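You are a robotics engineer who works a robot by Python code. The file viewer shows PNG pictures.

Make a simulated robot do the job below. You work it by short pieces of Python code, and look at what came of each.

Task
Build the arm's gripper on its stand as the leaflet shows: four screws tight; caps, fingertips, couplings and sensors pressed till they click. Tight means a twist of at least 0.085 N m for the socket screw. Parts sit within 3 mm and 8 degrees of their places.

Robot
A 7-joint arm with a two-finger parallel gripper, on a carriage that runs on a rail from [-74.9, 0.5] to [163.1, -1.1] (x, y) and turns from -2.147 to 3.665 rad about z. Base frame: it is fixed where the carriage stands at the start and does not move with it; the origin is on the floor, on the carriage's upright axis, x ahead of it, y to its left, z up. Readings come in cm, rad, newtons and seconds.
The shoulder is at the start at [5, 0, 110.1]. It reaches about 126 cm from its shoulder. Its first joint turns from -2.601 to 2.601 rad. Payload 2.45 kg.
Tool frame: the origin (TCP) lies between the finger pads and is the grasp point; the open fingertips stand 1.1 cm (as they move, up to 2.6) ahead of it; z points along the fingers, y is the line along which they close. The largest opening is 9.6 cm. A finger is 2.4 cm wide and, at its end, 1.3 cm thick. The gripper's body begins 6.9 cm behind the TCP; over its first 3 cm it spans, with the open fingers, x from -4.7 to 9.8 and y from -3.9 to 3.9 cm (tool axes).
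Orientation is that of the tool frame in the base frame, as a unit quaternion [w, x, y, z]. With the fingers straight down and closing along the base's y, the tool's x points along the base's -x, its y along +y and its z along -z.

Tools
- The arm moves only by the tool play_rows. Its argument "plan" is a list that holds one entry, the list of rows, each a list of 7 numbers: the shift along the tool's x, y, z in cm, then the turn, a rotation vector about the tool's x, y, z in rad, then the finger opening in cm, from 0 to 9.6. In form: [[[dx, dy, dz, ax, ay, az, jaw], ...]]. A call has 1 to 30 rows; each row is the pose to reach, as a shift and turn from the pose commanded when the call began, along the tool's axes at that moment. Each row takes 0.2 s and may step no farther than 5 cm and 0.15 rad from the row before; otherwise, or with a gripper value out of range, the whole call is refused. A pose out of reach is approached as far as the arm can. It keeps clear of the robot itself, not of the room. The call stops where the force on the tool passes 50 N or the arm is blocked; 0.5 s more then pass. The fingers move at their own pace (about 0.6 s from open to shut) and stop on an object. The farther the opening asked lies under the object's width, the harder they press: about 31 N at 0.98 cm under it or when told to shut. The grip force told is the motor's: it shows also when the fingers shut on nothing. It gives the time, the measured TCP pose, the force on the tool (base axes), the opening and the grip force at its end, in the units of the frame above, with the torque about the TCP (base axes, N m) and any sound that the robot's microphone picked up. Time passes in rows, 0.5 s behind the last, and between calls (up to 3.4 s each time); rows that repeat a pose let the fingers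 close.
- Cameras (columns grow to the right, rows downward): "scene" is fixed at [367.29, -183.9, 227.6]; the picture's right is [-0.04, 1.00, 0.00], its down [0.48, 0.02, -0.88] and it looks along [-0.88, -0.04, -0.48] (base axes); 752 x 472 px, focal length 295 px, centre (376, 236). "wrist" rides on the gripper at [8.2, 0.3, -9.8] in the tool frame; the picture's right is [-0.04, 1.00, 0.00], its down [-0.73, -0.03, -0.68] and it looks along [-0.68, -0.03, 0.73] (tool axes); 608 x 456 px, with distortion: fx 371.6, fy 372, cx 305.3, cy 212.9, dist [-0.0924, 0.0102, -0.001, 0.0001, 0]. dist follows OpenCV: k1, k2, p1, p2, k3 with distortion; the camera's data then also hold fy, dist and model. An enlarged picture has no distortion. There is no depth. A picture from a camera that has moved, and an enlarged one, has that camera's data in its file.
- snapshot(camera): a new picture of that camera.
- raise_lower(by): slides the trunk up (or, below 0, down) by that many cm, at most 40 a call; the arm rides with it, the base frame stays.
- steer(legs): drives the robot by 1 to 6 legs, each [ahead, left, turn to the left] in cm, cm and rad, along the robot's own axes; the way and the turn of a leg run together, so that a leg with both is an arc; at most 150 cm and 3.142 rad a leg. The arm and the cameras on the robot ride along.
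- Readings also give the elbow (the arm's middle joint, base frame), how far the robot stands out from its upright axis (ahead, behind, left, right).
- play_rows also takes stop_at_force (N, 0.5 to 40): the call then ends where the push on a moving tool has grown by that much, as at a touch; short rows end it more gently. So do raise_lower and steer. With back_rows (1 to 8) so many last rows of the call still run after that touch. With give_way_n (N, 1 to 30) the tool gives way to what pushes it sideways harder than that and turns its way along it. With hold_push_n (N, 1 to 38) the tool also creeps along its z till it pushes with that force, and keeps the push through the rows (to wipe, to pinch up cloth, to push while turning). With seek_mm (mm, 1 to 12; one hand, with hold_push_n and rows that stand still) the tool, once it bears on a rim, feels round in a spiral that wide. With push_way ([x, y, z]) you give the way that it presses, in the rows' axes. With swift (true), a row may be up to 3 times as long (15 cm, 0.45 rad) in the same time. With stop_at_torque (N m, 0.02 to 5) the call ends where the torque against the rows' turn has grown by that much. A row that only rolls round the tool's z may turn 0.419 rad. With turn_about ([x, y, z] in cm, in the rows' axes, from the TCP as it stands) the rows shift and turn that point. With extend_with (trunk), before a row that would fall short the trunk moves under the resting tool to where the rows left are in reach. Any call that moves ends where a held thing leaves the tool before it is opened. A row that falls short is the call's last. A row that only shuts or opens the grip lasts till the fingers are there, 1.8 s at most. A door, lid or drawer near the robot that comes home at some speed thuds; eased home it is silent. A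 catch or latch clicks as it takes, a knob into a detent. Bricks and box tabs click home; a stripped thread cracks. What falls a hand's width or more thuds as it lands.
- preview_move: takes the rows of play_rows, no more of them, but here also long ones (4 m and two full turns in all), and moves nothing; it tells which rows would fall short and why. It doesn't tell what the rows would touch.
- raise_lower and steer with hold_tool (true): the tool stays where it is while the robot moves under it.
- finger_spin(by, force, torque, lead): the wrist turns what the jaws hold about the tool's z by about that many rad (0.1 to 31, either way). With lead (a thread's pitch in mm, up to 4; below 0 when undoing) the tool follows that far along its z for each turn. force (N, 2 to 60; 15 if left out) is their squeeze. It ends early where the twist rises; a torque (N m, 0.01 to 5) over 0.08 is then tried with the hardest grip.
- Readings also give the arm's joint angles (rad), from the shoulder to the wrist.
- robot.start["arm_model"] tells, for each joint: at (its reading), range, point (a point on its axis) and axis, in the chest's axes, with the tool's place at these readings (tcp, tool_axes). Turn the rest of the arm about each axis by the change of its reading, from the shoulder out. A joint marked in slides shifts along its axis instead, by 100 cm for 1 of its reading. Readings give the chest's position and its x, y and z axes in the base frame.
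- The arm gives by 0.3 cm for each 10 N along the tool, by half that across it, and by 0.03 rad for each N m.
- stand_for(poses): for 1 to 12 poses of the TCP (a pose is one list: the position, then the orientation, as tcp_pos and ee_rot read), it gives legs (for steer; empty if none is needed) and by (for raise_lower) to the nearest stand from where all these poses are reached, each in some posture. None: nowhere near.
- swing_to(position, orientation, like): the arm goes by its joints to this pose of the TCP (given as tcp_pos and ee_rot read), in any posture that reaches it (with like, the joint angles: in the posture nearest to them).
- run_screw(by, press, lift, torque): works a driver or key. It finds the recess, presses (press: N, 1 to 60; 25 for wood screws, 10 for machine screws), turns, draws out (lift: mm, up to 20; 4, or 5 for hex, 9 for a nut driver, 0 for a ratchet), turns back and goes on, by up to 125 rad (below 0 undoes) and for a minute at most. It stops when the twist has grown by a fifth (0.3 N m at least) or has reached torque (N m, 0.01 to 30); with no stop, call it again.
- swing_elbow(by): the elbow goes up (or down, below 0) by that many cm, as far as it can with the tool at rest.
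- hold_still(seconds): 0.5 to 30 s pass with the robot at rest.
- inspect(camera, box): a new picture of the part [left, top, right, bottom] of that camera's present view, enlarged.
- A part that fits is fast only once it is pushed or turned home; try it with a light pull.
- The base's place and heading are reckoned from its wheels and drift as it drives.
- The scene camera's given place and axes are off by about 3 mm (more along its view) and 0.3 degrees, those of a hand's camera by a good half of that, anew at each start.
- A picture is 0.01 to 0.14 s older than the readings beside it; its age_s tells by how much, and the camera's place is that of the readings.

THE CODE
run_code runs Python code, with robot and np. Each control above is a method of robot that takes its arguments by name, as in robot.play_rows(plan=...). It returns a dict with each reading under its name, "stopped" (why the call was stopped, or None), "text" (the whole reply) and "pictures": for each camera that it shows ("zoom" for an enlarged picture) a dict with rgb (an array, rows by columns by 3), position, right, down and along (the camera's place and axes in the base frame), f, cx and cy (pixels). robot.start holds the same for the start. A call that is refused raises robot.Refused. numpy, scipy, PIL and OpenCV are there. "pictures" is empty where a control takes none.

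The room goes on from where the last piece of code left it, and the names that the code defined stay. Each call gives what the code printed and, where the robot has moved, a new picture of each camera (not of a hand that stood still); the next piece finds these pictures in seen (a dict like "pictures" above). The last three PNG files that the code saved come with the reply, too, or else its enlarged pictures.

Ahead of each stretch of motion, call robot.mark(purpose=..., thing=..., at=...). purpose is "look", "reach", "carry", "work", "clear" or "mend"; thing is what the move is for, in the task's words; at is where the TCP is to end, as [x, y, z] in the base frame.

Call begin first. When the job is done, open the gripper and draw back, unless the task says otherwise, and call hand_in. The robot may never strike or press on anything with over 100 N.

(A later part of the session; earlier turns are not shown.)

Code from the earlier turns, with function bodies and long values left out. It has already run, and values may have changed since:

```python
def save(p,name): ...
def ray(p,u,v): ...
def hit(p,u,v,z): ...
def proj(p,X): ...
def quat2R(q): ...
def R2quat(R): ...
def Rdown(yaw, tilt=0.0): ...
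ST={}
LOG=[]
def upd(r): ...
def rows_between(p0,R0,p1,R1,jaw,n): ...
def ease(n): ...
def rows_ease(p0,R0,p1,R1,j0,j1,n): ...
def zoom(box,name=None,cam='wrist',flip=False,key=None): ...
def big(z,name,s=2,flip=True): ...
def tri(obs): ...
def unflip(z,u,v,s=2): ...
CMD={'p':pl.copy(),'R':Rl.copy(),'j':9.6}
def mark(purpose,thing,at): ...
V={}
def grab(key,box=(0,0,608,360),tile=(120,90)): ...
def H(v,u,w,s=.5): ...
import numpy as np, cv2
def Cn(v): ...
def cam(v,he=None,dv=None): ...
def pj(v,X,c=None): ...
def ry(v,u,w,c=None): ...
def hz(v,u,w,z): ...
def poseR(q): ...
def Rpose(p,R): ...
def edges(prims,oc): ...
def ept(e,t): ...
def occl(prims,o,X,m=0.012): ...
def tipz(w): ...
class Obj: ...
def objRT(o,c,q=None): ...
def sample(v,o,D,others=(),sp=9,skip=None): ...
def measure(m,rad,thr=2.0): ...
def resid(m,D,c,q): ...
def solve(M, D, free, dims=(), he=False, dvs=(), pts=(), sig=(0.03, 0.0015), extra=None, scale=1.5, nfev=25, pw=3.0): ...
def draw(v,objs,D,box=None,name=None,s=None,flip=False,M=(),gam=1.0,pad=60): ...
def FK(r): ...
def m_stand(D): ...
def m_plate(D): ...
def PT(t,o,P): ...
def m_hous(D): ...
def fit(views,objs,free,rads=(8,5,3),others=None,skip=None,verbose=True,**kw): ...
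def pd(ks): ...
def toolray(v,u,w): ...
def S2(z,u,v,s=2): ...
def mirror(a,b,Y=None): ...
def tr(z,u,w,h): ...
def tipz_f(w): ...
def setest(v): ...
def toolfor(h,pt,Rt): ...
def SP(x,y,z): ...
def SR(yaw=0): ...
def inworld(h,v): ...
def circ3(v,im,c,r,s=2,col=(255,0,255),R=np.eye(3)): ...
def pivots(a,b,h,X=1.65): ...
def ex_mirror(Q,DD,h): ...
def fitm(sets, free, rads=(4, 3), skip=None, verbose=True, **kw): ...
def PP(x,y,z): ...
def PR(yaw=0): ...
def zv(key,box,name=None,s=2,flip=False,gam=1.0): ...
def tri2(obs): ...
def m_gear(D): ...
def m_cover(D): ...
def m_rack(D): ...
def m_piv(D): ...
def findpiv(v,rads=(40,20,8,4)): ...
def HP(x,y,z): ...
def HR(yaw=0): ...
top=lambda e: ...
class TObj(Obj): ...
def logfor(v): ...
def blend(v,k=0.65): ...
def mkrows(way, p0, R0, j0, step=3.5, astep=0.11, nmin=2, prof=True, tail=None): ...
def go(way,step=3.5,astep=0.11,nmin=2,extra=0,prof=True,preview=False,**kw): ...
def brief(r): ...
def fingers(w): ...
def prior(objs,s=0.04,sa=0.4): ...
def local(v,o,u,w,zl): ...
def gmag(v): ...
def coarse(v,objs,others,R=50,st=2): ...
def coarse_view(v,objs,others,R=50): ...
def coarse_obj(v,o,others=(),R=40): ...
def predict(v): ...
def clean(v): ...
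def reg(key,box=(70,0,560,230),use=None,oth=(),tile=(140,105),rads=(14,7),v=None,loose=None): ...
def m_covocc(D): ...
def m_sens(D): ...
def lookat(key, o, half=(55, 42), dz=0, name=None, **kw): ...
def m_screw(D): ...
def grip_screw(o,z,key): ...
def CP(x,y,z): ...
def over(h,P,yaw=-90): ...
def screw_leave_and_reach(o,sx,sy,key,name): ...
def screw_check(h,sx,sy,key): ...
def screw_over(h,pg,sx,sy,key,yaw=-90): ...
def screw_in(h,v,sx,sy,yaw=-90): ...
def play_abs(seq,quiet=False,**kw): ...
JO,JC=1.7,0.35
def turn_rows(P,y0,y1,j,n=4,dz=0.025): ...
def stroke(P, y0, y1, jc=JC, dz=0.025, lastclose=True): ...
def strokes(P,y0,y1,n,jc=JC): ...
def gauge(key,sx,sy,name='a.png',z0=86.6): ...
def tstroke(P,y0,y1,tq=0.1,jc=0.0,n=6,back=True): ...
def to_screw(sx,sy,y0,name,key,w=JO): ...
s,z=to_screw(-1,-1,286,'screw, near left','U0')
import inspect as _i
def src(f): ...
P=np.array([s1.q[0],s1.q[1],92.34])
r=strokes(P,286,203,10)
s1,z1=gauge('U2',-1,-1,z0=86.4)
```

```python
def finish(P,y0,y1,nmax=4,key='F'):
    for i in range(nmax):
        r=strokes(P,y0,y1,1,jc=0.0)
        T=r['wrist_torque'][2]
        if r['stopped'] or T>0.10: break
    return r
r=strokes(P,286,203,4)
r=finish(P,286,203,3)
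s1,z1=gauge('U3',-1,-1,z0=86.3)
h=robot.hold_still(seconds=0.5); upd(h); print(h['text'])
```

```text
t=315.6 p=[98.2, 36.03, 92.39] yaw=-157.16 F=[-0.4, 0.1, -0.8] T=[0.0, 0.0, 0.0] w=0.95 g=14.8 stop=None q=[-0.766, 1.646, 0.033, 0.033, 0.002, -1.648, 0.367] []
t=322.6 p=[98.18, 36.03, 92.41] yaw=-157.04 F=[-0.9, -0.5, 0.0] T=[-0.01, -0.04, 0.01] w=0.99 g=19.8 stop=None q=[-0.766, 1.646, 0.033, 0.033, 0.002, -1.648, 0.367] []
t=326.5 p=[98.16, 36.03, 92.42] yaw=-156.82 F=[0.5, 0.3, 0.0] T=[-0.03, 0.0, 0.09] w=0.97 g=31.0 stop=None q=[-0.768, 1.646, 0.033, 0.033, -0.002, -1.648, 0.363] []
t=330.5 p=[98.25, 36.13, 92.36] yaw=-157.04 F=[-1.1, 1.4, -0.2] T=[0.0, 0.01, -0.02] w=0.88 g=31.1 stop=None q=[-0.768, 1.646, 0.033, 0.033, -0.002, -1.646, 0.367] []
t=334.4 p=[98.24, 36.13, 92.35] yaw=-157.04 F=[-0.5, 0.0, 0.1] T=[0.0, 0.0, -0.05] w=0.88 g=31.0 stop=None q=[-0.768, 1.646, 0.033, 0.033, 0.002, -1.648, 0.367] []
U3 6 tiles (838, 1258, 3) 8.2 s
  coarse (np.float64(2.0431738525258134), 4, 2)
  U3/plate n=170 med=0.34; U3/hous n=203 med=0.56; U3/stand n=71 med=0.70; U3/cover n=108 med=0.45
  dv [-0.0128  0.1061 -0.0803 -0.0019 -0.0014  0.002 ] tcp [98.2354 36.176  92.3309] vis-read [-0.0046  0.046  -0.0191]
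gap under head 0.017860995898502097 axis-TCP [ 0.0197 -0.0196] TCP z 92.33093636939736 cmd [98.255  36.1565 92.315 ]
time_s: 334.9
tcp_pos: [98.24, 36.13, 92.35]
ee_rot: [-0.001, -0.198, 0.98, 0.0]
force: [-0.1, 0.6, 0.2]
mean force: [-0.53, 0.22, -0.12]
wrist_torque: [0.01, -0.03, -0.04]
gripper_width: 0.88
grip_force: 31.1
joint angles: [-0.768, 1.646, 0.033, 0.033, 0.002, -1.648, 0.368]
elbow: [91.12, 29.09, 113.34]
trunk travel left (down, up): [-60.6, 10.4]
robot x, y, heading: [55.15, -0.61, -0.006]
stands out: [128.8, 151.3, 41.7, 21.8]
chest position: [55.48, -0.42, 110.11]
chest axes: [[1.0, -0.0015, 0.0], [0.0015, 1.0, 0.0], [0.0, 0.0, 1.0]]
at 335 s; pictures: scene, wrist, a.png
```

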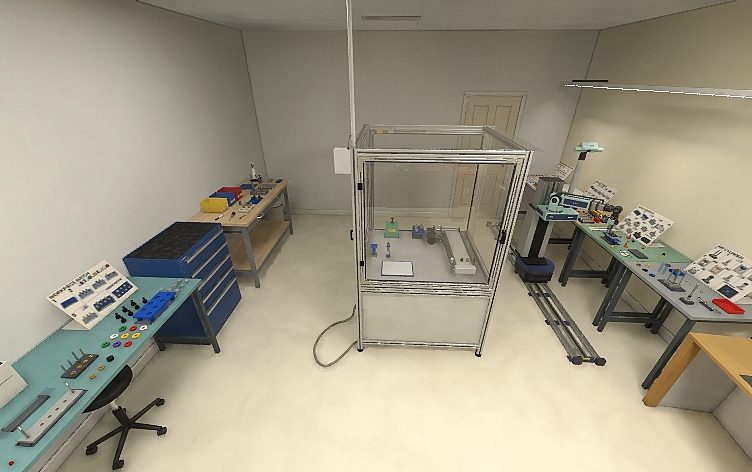

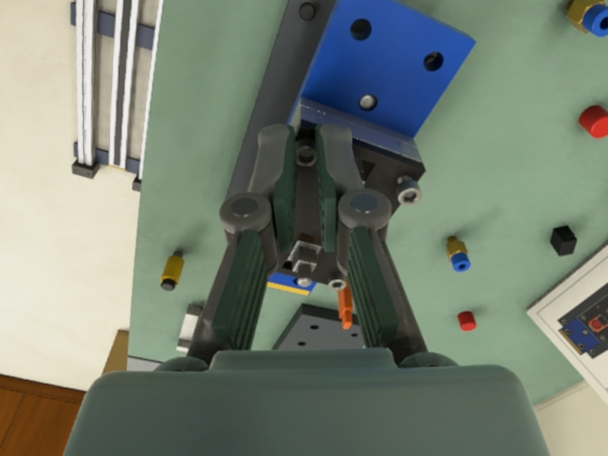

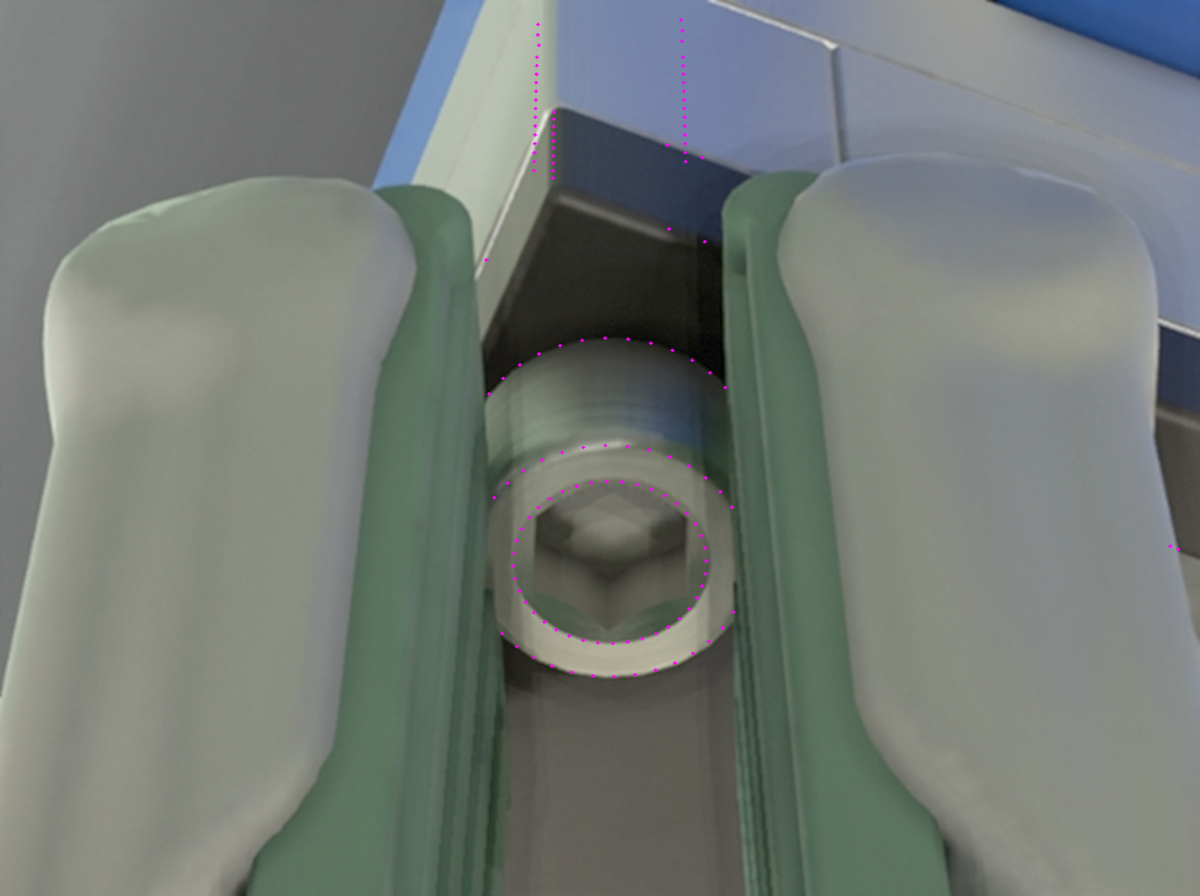

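```python
for L in LOG[-32:]:
    R=quat2R(L['ee_rot']); print(L['time_s'],L['tcp_pos'],round(np.degrees(np.arctan2(R[1,0],R[0,0])),1),L['wrist_torque'],L['gripper_width'],L['grip_force'],L['stopped'])
print(list(V.keys())[-30:])
```

```text
190.1 [105.47, 40.52, 92.33] -161.2 [-0.01, 0.04, -0.01] 0.95 17.8 None
197.5 [105.48, 40.53, 92.24] -160.8 [0.02, 0.03, 0.0] 1.0 22.0 None
204.8 [105.51, 40.52, 92.25] -161.1 [-0.02, 0.0, -0.01] 0.96 20.4 None
211.6 [105.48, 40.53, 92.3] -161.0 [0.0, 0.0, 0.02] 1.01 17.4 None
219.1 [105.43, 40.51, 92.34] -161.0 [-0.02, 0.0, -0.01] 1.01 20.6 None
225.9 [105.41, 40.48, 92.34] -160.7 [-0.02, 0.1, 0.03] 0.87 14.6 None
228.7 [105.47, 40.49, 92.34] -77.8 [0.03, 0.01, 0.0] 0.97 30.9 None
230.5 [105.45, 40.5, 92.32] -160.8 [0.02, 0.01, 0.0] 0.97 30.6 None
233.1 [105.45, 40.5, 92.32] -77.8 [0.01, 0.03, -0.01] 0.97 30.9 None
234.9 [105.44, 40.51, 92.31] -160.9 [-0.02, -0.04, 0.01] 0.87 31.7 None
237.5 [105.51, 40.65, 92.42] -77.8 [-0.04, 0.02, -0.02] 0.94 30.7 None
239.3 [105.5, 40.64, 92.39] -160.7 [-0.02, 0.04, 0.1] 0.88 30.8 None
242.1 [105.53, 40.64, 92.4] -78.1 [-0.02, 0.0, 0.01] 0.98 31.1 None
243.4 [105.51, 40.62, 92.4] -114.1 [0.01, 0.04, -0.16] 0.91 30.9 stopped in row 5: the torque grew by the amount asked; the commanded pose is now the measured one
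245.0 [105.51, 40.62, 92.4] -135.0 [-0.03, -0.03, 0.14] 0.97 30.9 None
245.9 [105.51, 40.61, 92.4] -135.3 [0.0, 0.02, 0.0] 1.64 0.1 None
249.7 [98.19, 35.98, 92.5] -74.2 [-0.01, 0.0, -0.01] 1.64 0.1 None
251.6 [98.2, 35.99, 92.23] -157.3 [0.01, -0.03, 0.0] 0.97 17.3 None
258.9 [98.25, 36.01, 92.21] -157.4 [-0.01, 0.02, -0.01] 0.97 21.6 None
266.1 [98.43, 35.93, 92.21] -157.2 [0.02, 0.01, 0.03] 0.99 16.4 None
273.2 [98.44, 35.94, 92.19] -157.3 [0.05, 0.01, 0.02] 0.93 18.2 None
279.9 [98.26, 36.0, 92.34] -157.3 [0.01, 0.04, 0.0] 1.03 21.4 None
287.4 [98.32, 35.93, 92.39] -157.0 [0.01, 0.0, 0.01] 0.94 21.3 None
294.3 [98.29, 35.91, 92.34] -157.2 [-0.01, -0.02, 0.01] 1.03 16.6 None
301.2 [98.3, 35.99, 92.41] -157.2 [-0.01, 0.01, 0.04] 1.03 18.2 None
308.3 [98.28, 35.93, 92.46] -157.2 [0.01, -0.08, 0.02] 0.88 14.7 None
315.6 [98.2, 36.03, 92.39] -157.2 [0.0, 0.0, 0.0] 0.95 14.8 None
322.6 [98.18, 36.03, 92.41] -157.0 [-0.01, -0.04, 0.01] 0.99 19.8 None
326.5 [98.16, 36.03, 92.42] -156.8 [-0.03, 0.0, 0.09] 0.97 31.0 None
330.5 [98.25, 36.13, 92.36] -157.0 [0.0, 0.01, -0.02] 0.88 31.1 None
334.4 [98.24, 36.13, 92.35] -157.0 [0.0, 0.0, -0.05] 0.88 31.0 None
334.9 [98.24, 36.13, 92.35] -157.2 [0.01, -0.03, -0.04] 0.88 31.1 None
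['ZA2', 'A3', 'ZA3', 'ZA4', 'ZC1', 'ZC2', 'C3', 'ZC3', 'ZC4', 'ZD1', 'ZD2', 'D3', 'ZD3', 'ZD4', 'D4', 'ZT0', 'ZT1', 'T1', 'T2', 'ZT2', 'ZT3', 'ZT4', 'U0', 'ZU0', 'U1', 'ZU1', 'U2', 'ZU2', 'U3', 'ZU3']
at 335 s; pictures: none, as the robot has not moved
```

```python
P1=CMD['p'].copy()
r=play_abs([(P1,Rdown(203-1.2*(i+1)),0.0) for i in range(4)])
print(r['text'])
z4=zv('U3',[255,110,355,185],'a.png',gam=.7)
```

```text
t=336.0 p=[98.26, 36.13, 92.35] yaw=-161.81 F=[-0.6, 0.5, 0.5] T=[0.02, 0.01, 0.04] w=0.84 g=31.0 stop=None q=[-0.766, 1.646, 0.033, 0.033, 0.005, -1.649, 0.449] []
time_s: 336.0
tcp_pos: [98.26, 36.13, 92.35]
ee_rot: [-0.003, -0.158, 0.987, 0.0]
force: [-0.6, 0.5, 0.5]
wrist_torque: [0.02, 0.01, 0.04]
gripper_width: 0.84
grip_force: 31.0
joint angles: [-0.766, 1.646, 0.033, 0.033, 0.005, -1.649, 0.449]
elbow: [91.12, 29.25, 113.45]
joints allow a turn about the tool's z of: [2.443, -3.316]
trunk travel left (down, up): [-60.6, 10.4]
robot x, y, heading: [55.15, -0.61, -0.006]
stands out: [128.8, 151.3, 41.7, 21.9]
chest position: [55.48, -0.42, 110.11]
chest axes: [[1.0, -0.0016, 0.0], [0.0016, 1.0, 0.0], [0.0, 0.0, 1.0]]
at 336 s; pictures: scene, wrist, a.png
```

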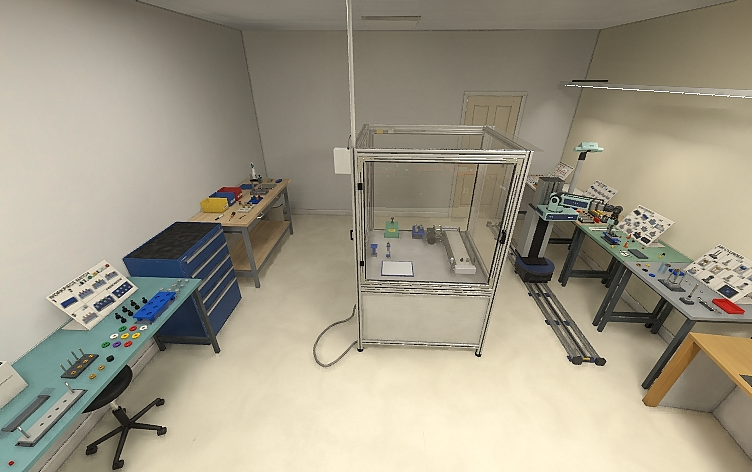

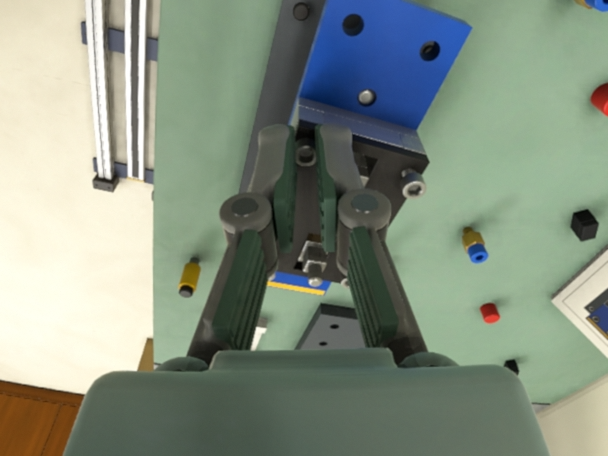

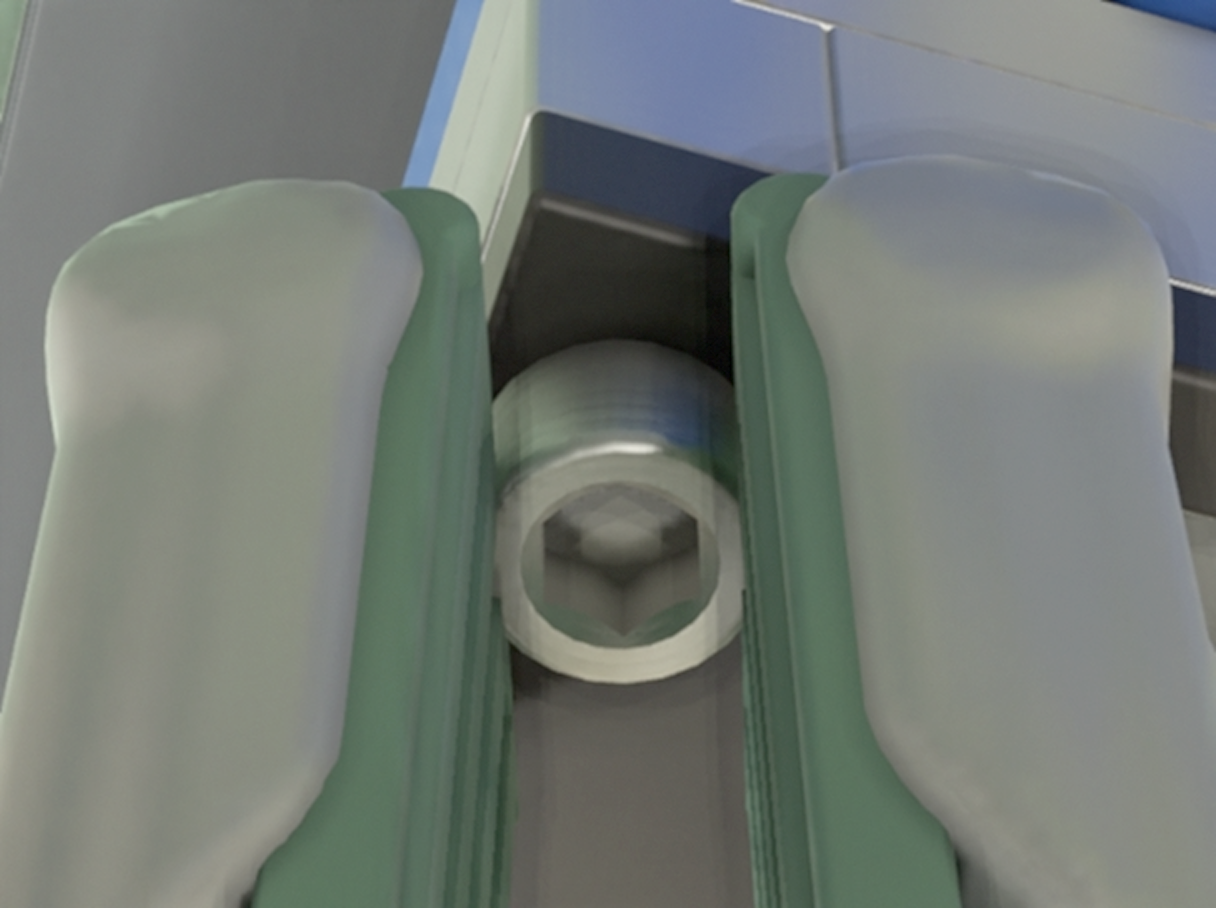

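```python
y=198.2
seq=[(P1,Rdown(y),JO)]+[(P,Rdown(y+20*(i+1)),JO) for i in range(3)]+[(P,Rdown(y+60),JO),(P,Rdown(y+60),0.0)]+[(P1,Rdown(y+60-5*(i+1)),0.0) for i in range(3)]
r=play_abs(seq)
z4=zv('U3',[255,110,355,185],'a.png',gam=.7)
```

```text
t=339.6 p=[98.27, 36.13, 92.35] yaw=-116.81 F=[0.3, -1.0, 0.1] T=[-0.02, 0.0, 0.15] w=0.94 g=30.9 stop=None q=[-0.768, 1.646, 0.033, 0.033, 0.002, -1.651, -0.337] []
at 340 s; pictures: scene, wrist, a.png
```

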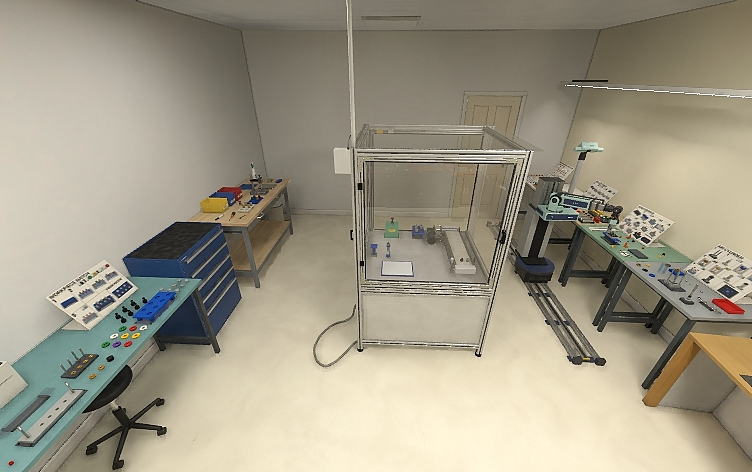

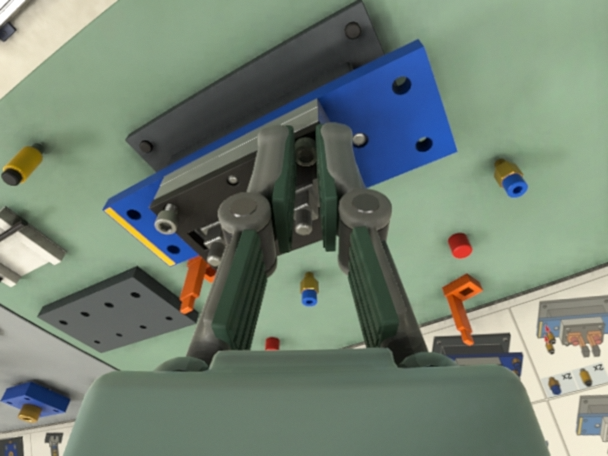

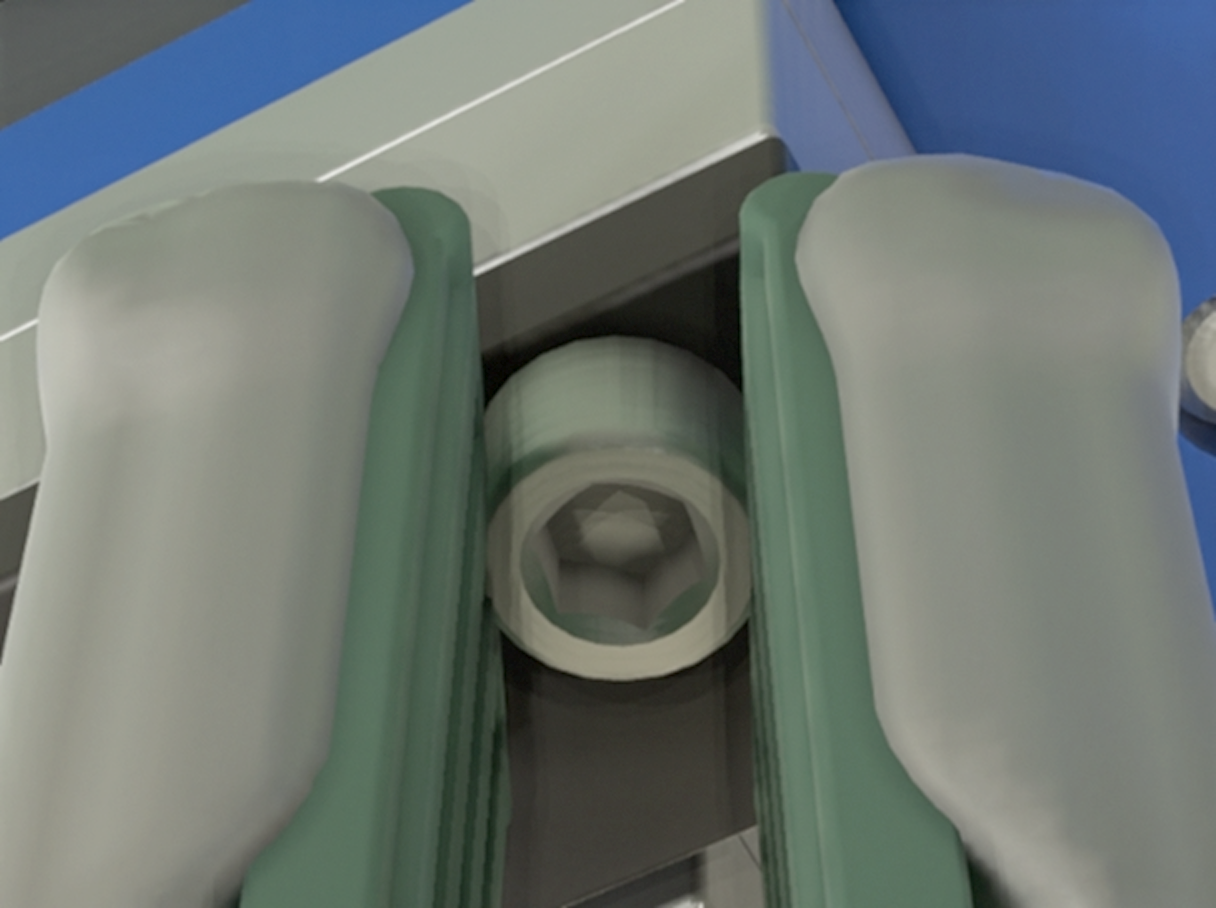

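```python
s,z=to_screw(1,-1,341,'screw','W0')
```

```text
t=340.6 p=[98.27, 36.13, 92.35] yaw=-117.07 F=[0.2, -1.0, -1.5] T=[0.01, 0.02, 0.05] w=1.71 g=0.0 stop=None q=[-0.768, 1.646, 0.033, 0.033, 0.002, -1.651, -0.333] ['mean force: [-0.05, 0.35, 0.14]']
   read-aim [ 0.015  -0.0265  0.035 ] [-0.0031  0.0051 -0.0045]
t=345.4 p=[105.22, 35.83, 92.34] yaw=-19.59 F=[-0.2, -0.3, 0.4] T=[0.01, -0.01, 0.03] w=1.76 g=0.1 stop=None q=[-0.679, 1.639, 0.061, 0.061, 0.002, -1.648, -2.121] []
   read-aim [-0.2353 -0.2433 -0.04  ] [-0.003   0.0066 -0.0102]
W0 6 tiles (926, 1590, 3) 8.9 s
  coarse (np.float64(2.0180207092520415), 0, 8)
  W0/plate n=190 med=0.22; W0/hous n=227 med=0.56; W0/stand n=58 med=1.16; W0/cover n=129 med=0.44
plate [101.8868  38.436   86.8026  -0.6276   0.       0.    ]
hous [101.8869  38.4288  88.8121  -0.9141   0.       0.    ]
cover [101.8923  38.4032  89.39    -1.3039   0.       0.    ]
  dv [ 0.0985 -0.0283 -0.0291 -0.0001  0.0009  0.0006] tcp [105.3808  35.9821  92.3762] vis-read [0.1608 0.1521 0.0362]
gap 0.5293438275404156 axis-TCP [0.0805 0.0879] TCP [105.3808  35.9821  92.3762] cmd [105.4553  36.0733  92.38  ] rot [-0.0033  0.0093 -0.0095]
at 345 s; pictures: scene, wrist, a.png
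```

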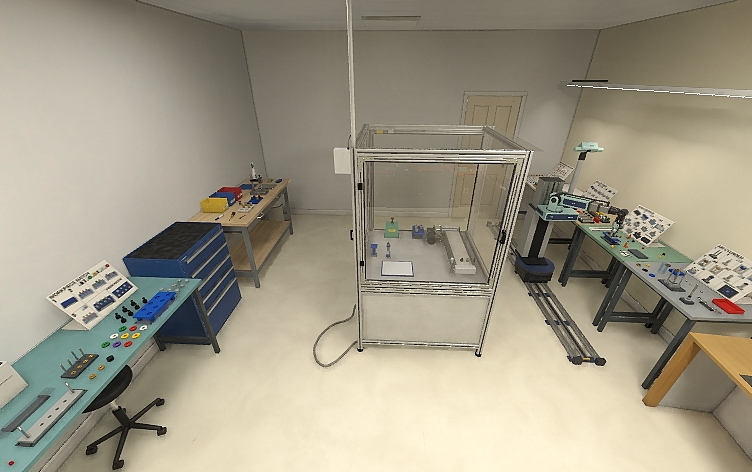

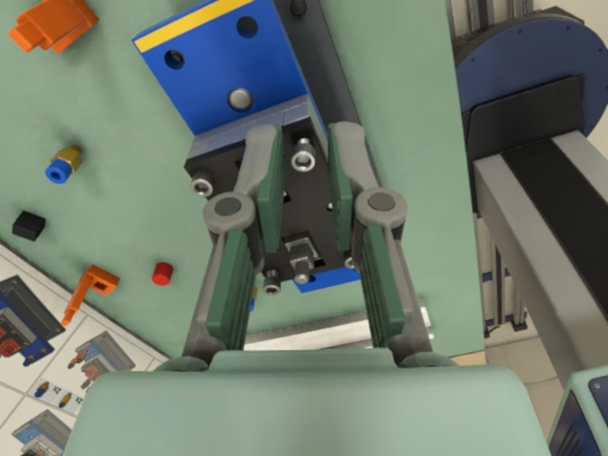

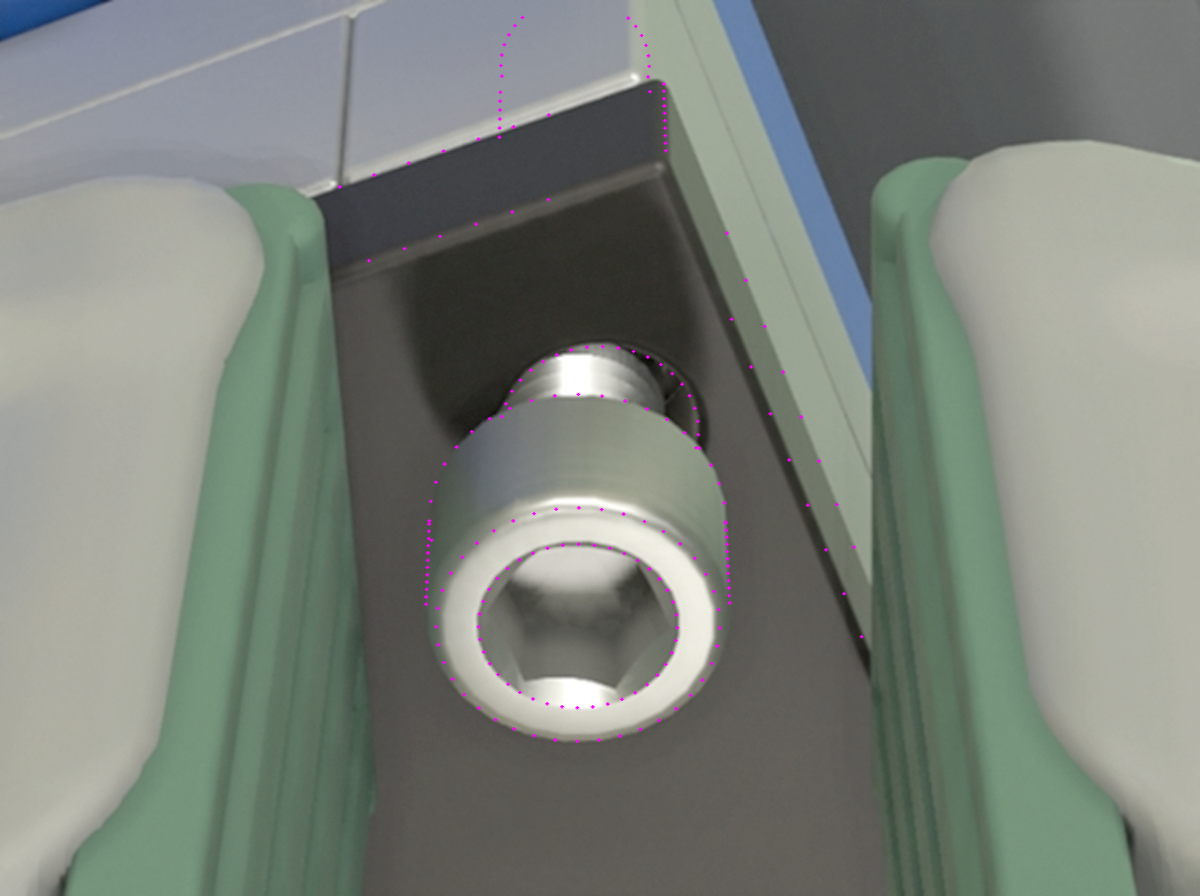

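```python
blend(z,0.7)
P=np.array([s.q[0],s.q[1],92.36]); print(P,CMD['p'])
mark('work','screw',P)
r=play_abs([(P,Rdown(341),JO),(P,Rdown(341),JC)]+turn_rows(P,341,256,JC))
r=strokes(P,341,256,6)
s1,z1=gauge('W1',1,-1,z0=86.6)
```

```text
est-cmd [-0.0746 -0.0912 -0.0038] [-0.0033  0.0093 -0.0095]
[105.4613  36.07    92.36  ] [105.4031  36.0094  92.3773]
t=347.3 p=[105.48, 35.94, 92.4] yaw=-103.81 F=[-1.9, 0.0, 0.1] T=[0.02, 0.04, 0.01] w=0.98 g=18.0 stop=None q=[-0.682, 1.639, 0.061, 0.061, -0.003, -1.637, -0.649] []
t=354.2 p=[105.43, 35.8, 92.34] yaw=-103.97 F=[-0.4, -0.3, 0.8] T=[0.02, 0.02, 0.04] w=0.99 g=17.3 stop=None q=[-0.681, 1.639, 0.059, 0.059, -0.002, -1.637, -0.649] []
t=361.0 p=[105.45, 35.83, 92.39] yaw=-104.06 F=[0.8, -0.6, 2.4] T=[-0.02, 0.03, 0.03] w=0.95 g=17.5 stop=None q=[-0.681, 1.641, 0.059, 0.059, 0.0, -1.637, -0.648] []
t=368.9 p=[105.46, 35.84, 92.32] yaw=-104.06 F=[0.2, -0.2, 3.0] T=[0.0, 0.02, 0.03] w=0.95 g=21.4 stop=None q=[-0.681, 1.639, 0.061, 0.061, -0.002, -1.639, -0.648] []
W1 6 tiles (838, 1258, 3) 7.1 s
  coarse (np.float64(2.1031001042662587), -2, -4)
  W1/plate n=112 med=0.38; W1/hous n=146 med=0.88; W1/stand n=81 med=0.91; W1/cover n=170 med=0.79
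  dv [-0.0544 -0.0016  0.0696  0.0002 -0.0004  0.001 ] tcp [105.4329  36.0912  92.3667] vis-read [-0.0271  0.2512  0.0467]
gap under head 0.36150227049408556 axis-TCP [ 0.0241 -0.0184] TCP z 92.36668687229391 cmd [105.4613  36.07    92.335 ]
at 369 s; pictures: scene, wrist, a.png
```

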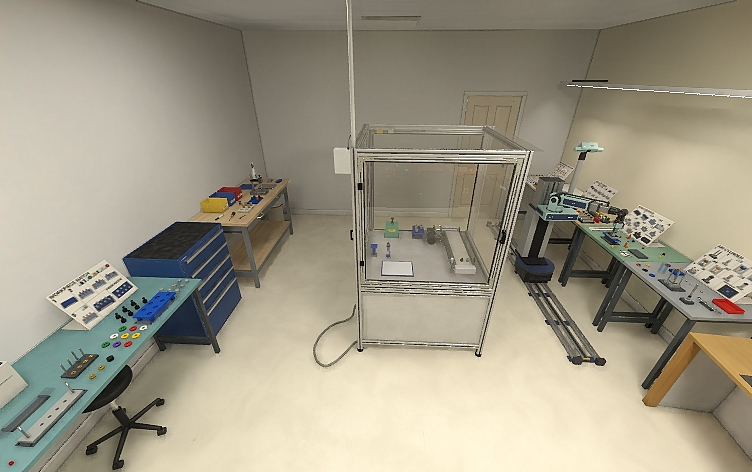

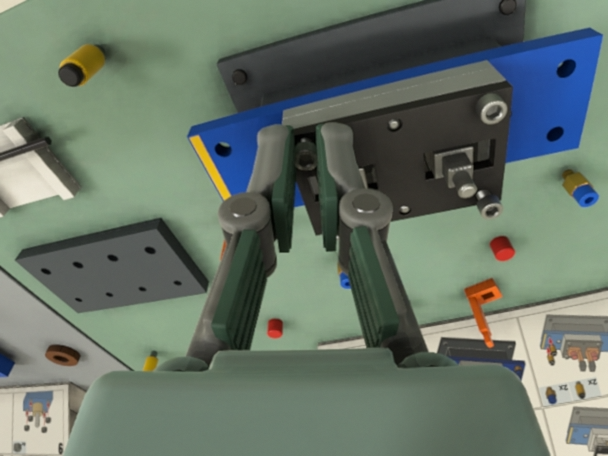

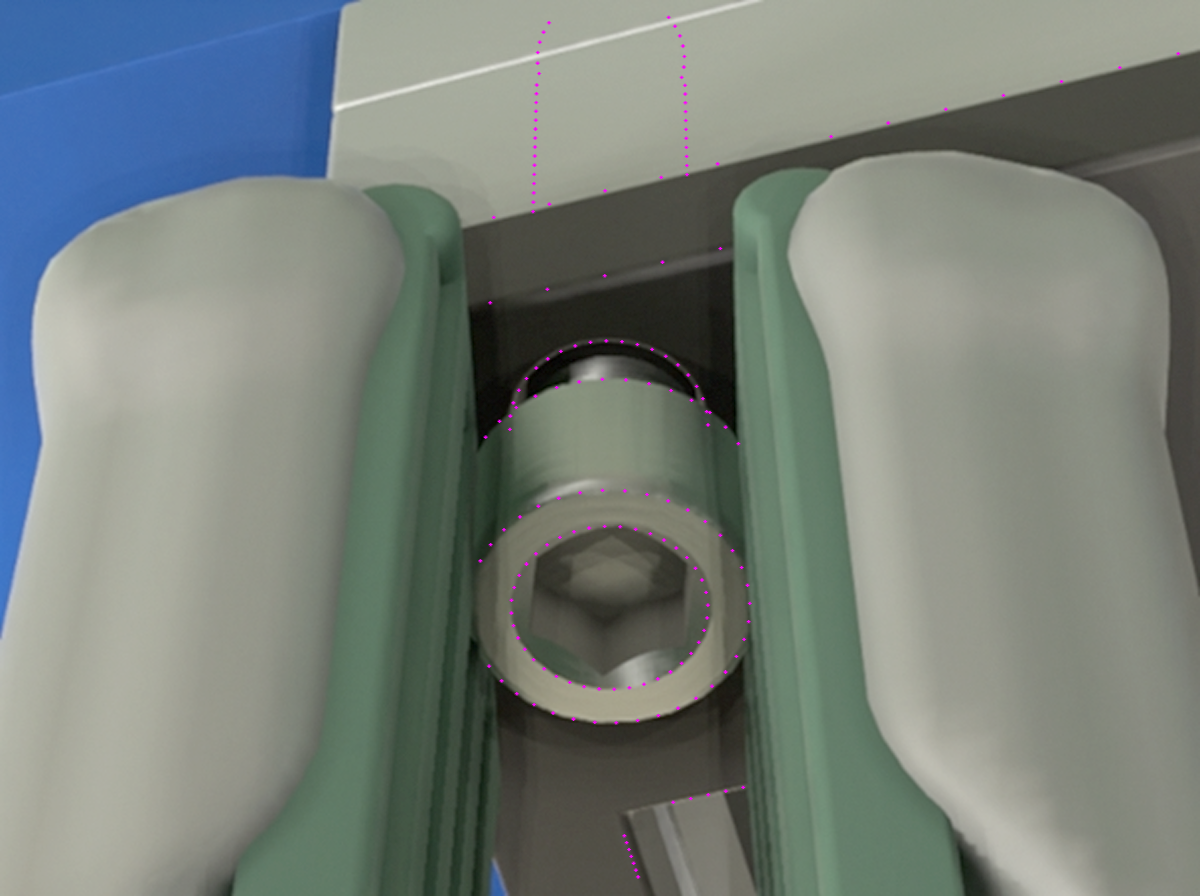

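```python
r=strokes(P,341,256,14)
s1,z1=gauge('W2',1,-1,z0=86.3)
```

```text
t=376.0 p=[105.46, 35.84, 92.29] yaw=-103.97 F=[-0.2, -0.8, 0.4] T=[0.04, 0.0, 0.01] w=1.0 g=21.1 stop=None q=[-0.681, 1.639, 0.059, 0.059, -0.002, -1.632, -0.648] []
t=383.4 p=[105.47, 35.9, 92.41] yaw=-104.06 F=[-0.2, -0.2, -0.3] T=[-0.02, 0.01, 0.04] w=0.99 g=21.0 stop=None q=[-0.681, 1.637, 0.059, 0.059, -0.002, -1.634, -0.646] []
t=390.2 p=[105.44, 35.92, 92.44] yaw=-103.81 F=[0.5, -2.8, -0.6] T=[-0.01, 0.0, 0.01] w=1.0 g=20.4 stop=None q=[-0.682, 1.639, 0.061, 0.061, -0.005, -1.639, -0.649] []
t=397.5 p=[105.44, 35.92, 92.49] yaw=-104.06 F=[-0.3, 0.6, 2.5] T=[0.01, 0.05, -0.01] w=1.0 g=18.5 stop=None q=[-0.681, 1.639, 0.059, 0.059, -0.003, -1.637, -0.646] []
t=404.6 p=[105.49, 35.83, 92.36] yaw=-103.97 F=[-0.2, -0.7, 0.5] T=[-0.03, 0.0, -0.01] w=1.0 g=19.1 stop=None q=[-0.681, 1.639, 0.059, 0.059, -0.002, -1.634, -0.649] []
t=412.1 p=[105.5, 35.8, 92.36] yaw=-103.97 F=[0.1, 0.9, 0.5] T=[0.03, -0.02, 0.03] w=1.0 g=18.9 stop=None q=[-0.681, 1.639, 0.061, 0.061, -0.002, -1.639, -0.651] []
t=418.9 p=[105.55, 36.06, 92.33] yaw=-103.81 F=[0.1, 0.8, 0.5] T=[0.05, 0.0, -0.01] w=0.91 g=17.2 stop=None q=[-0.681, 1.639, 0.061, 0.061, 0.0, -1.639, -0.651] []
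W2 6 tiles (838, 1258, 3) 6.9 s
  coarse (np.float64(2.1407563566525862), -4, -2)
  W2/plate n=106 med=0.81; W2/hous n=146 med=0.75; W2/stand n=80 med=0.56; W2/cover n=169 med=1.01
  dv [-0.1176  0.031   0.0752  0.0017 -0.0022 -0.    ] tcp [105.4782  36.1509  92.3976] vis-read [-0.0718  0.0909  0.0676]
gap under head 0.065464701875527 axis-TCP [-0.0131 -0.0804] TCP z 92.39759205060653 cmd [105.4613  36.07    92.335 ]
at 419 s; pictures: scene, wrist, a.png
```

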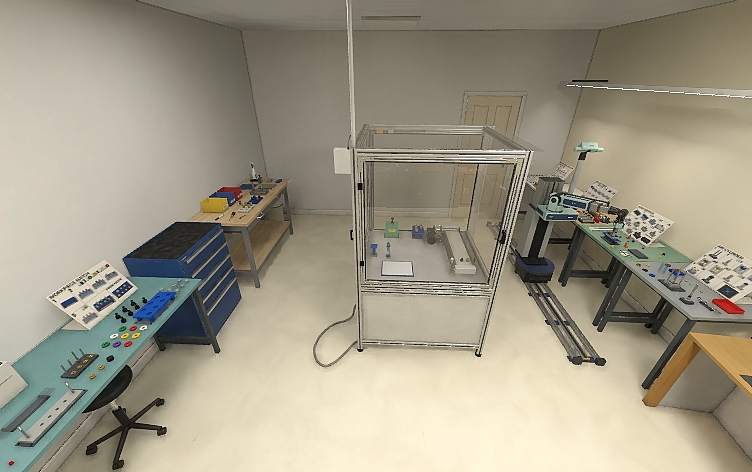

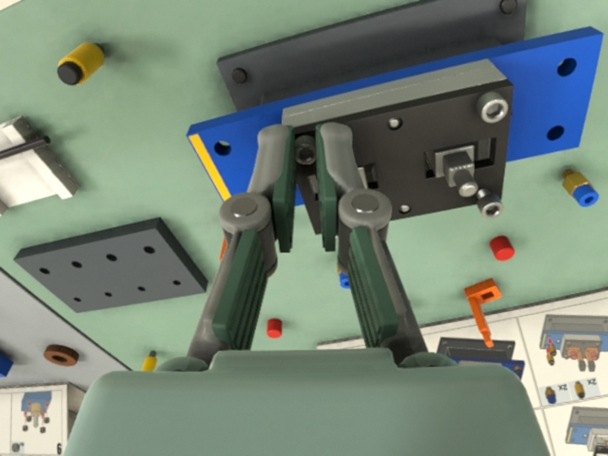

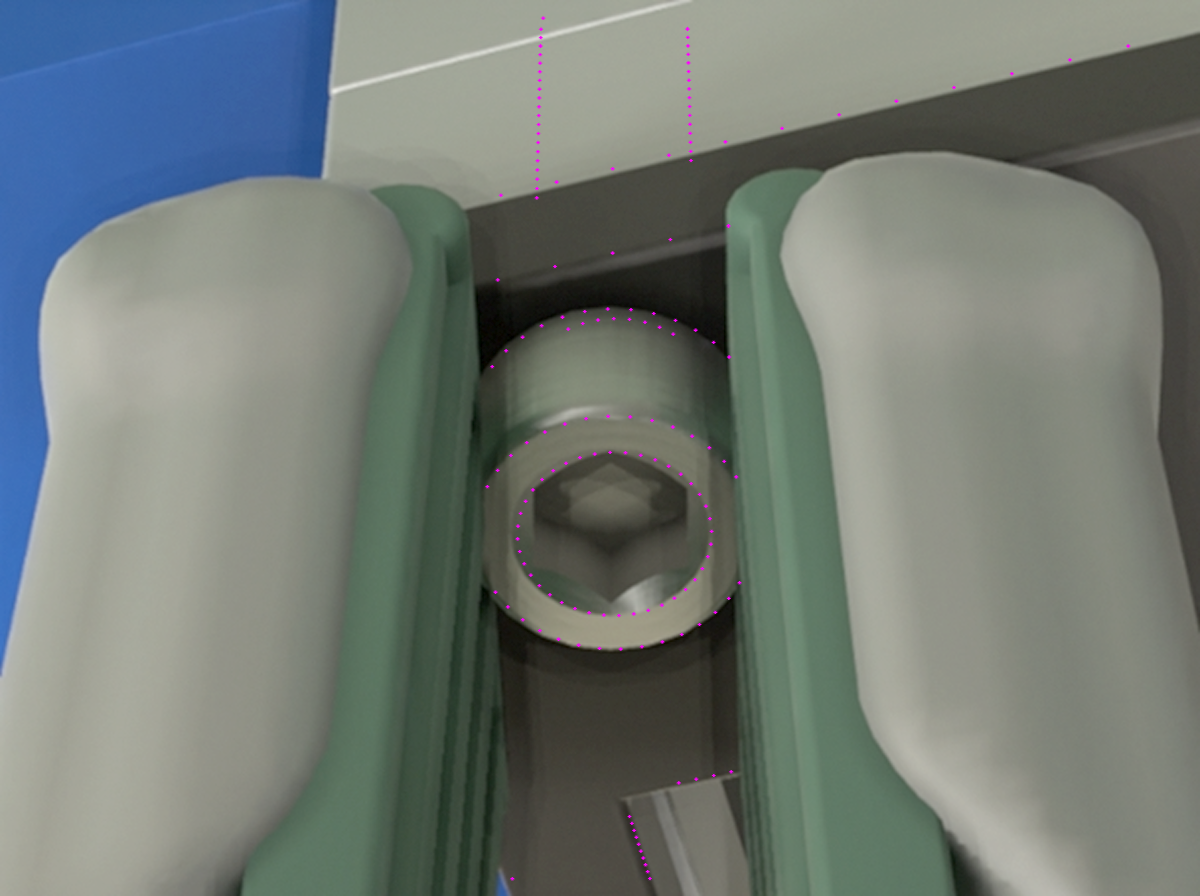

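```python
r=strokes(P,341,256,1,jc=0.0)
z4=zv('W2',[255,110,355,185],'a.png',gam=.7)
```

```text
t=422.9 p=[105.53, 36.07, 92.33] yaw=-103.81 F=[1.3, -1.0, 0.4] T=[0.0, -0.02, 0.14] w=0.97 g=30.4 stop=None q=[-0.682, 1.639, 0.061, 0.061, -0.003, -1.637, -0.649] []
at 423 s; pictures: scene, wrist, a.png
```

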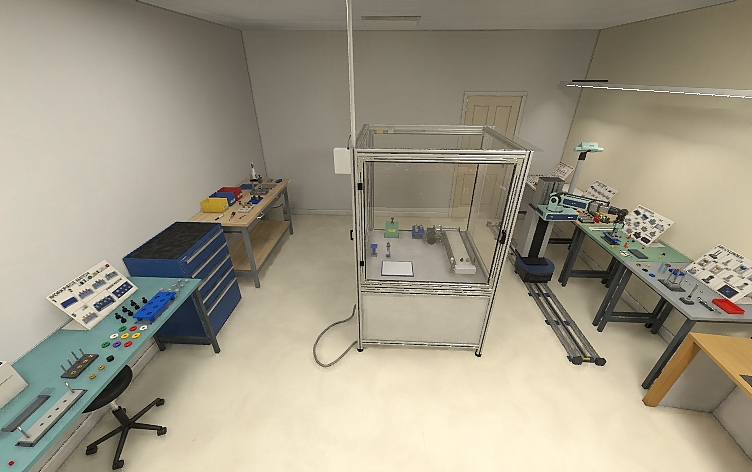

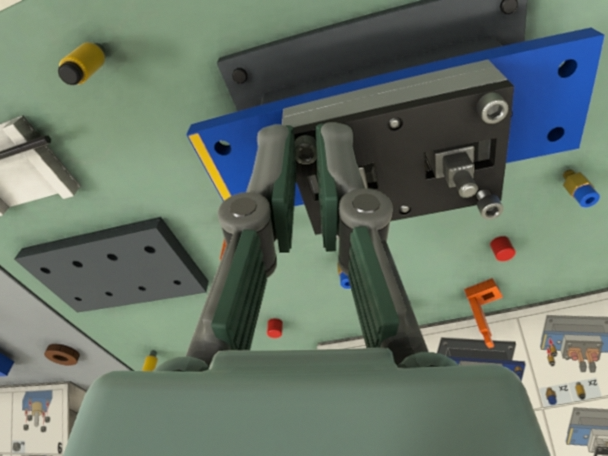

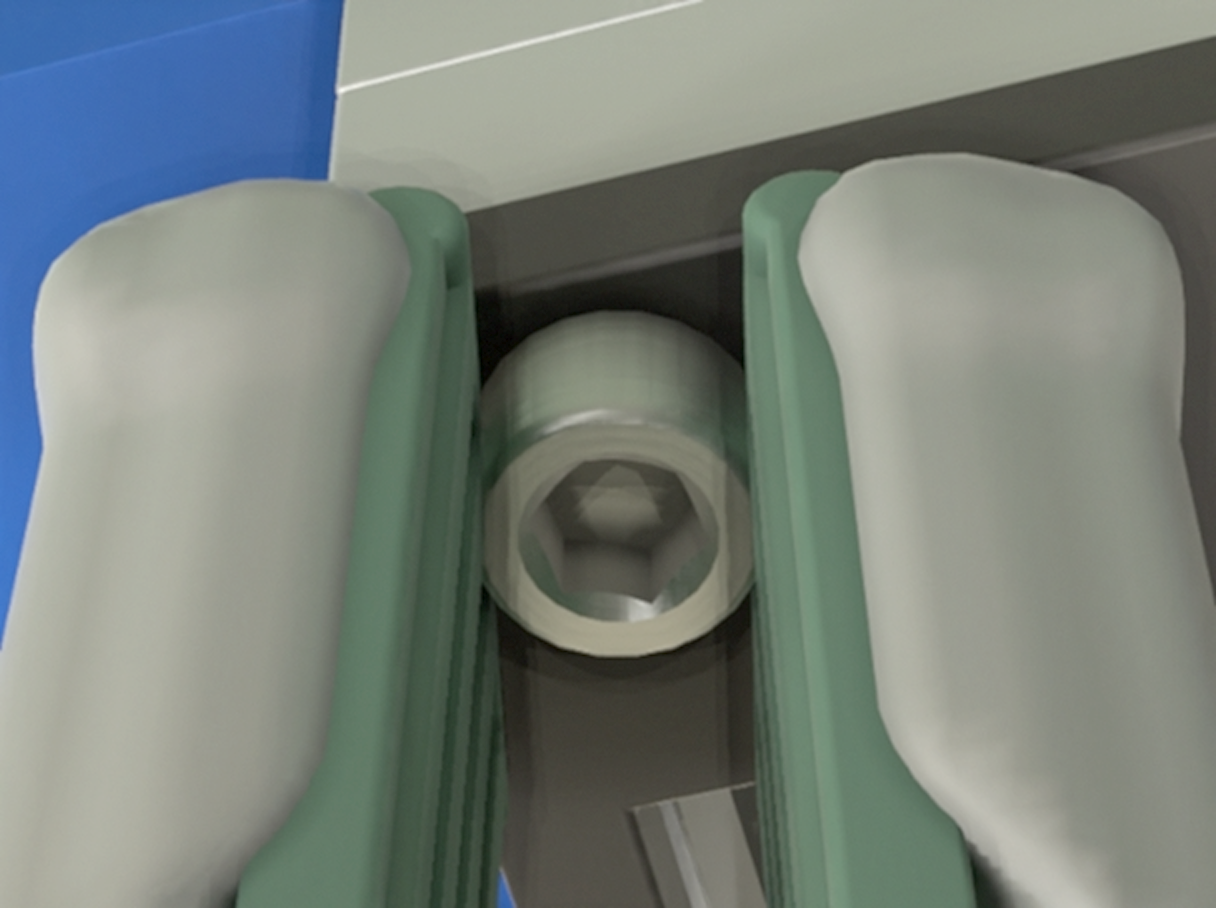

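```python
s,z=to_screw(-1,1,336,'screw','X0')
```

```text
t=423.6 p=[105.53, 36.06, 92.33] yaw=-103.81 F=[-0.1, 0.2, 0.1] T=[-0.03, 0.03, 0.01] w=1.64 g=0.0 stop=None q=[-0.682, 1.639, 0.061, 0.061, -0.003, -1.637, -0.649] ['mean force: [0.26, 0.25, 0.16]']
   read-aim [ 0.0687 -0.01   -0.005 ] [ 0.0009 -0.0044 -0.    ]
t=428.0 p=[98.25, 40.77, 92.33] yaw=-24.24 F=[-0.5, 0.0, 0.5] T=[0.01, -0.01, -0.02] w=1.64 g=0.0 stop=None q=[-0.829, 1.641, 0.051, 0.051, -0.002, -1.639, -1.892] []
   read-aim [-0.0624 -0.0303 -0.05  ] [ 0.0015 -0.0024 -0.0041]
X0 6 tiles (926, 1590, 3) 10.5 s
  coarse (np.float64(2.391908422322693), -4, -2)
  X0/plate n=45 med=0.20; X0/stand n=14 med=0.22; X0/cover n=250 med=0.32
plate [101.8817  38.4417  86.8026  -0.7193   0.       0.    ]
hous [101.8869  38.4288  88.8121  -0.9141   0.       0.    ]
cover [101.9023  38.396   89.39    -1.3093   0.       0.    ]
  dv [-0.0049 -0.0007  0.032  -0.0003 -0.      0.0002] tcp [98.24   40.8545 92.3548] vis-read [-0.01    0.0845  0.0248]
gap 0.5310515789252719 axis-TCP [ 0.0716 -0.0389] TCP [98.24   40.8545 92.3548] cmd [98.3124 40.8003 92.38  ] rot [ 0.0025 -0.001  -0.0036]
at 428 s; pictures: scene, wrist, a.png
```

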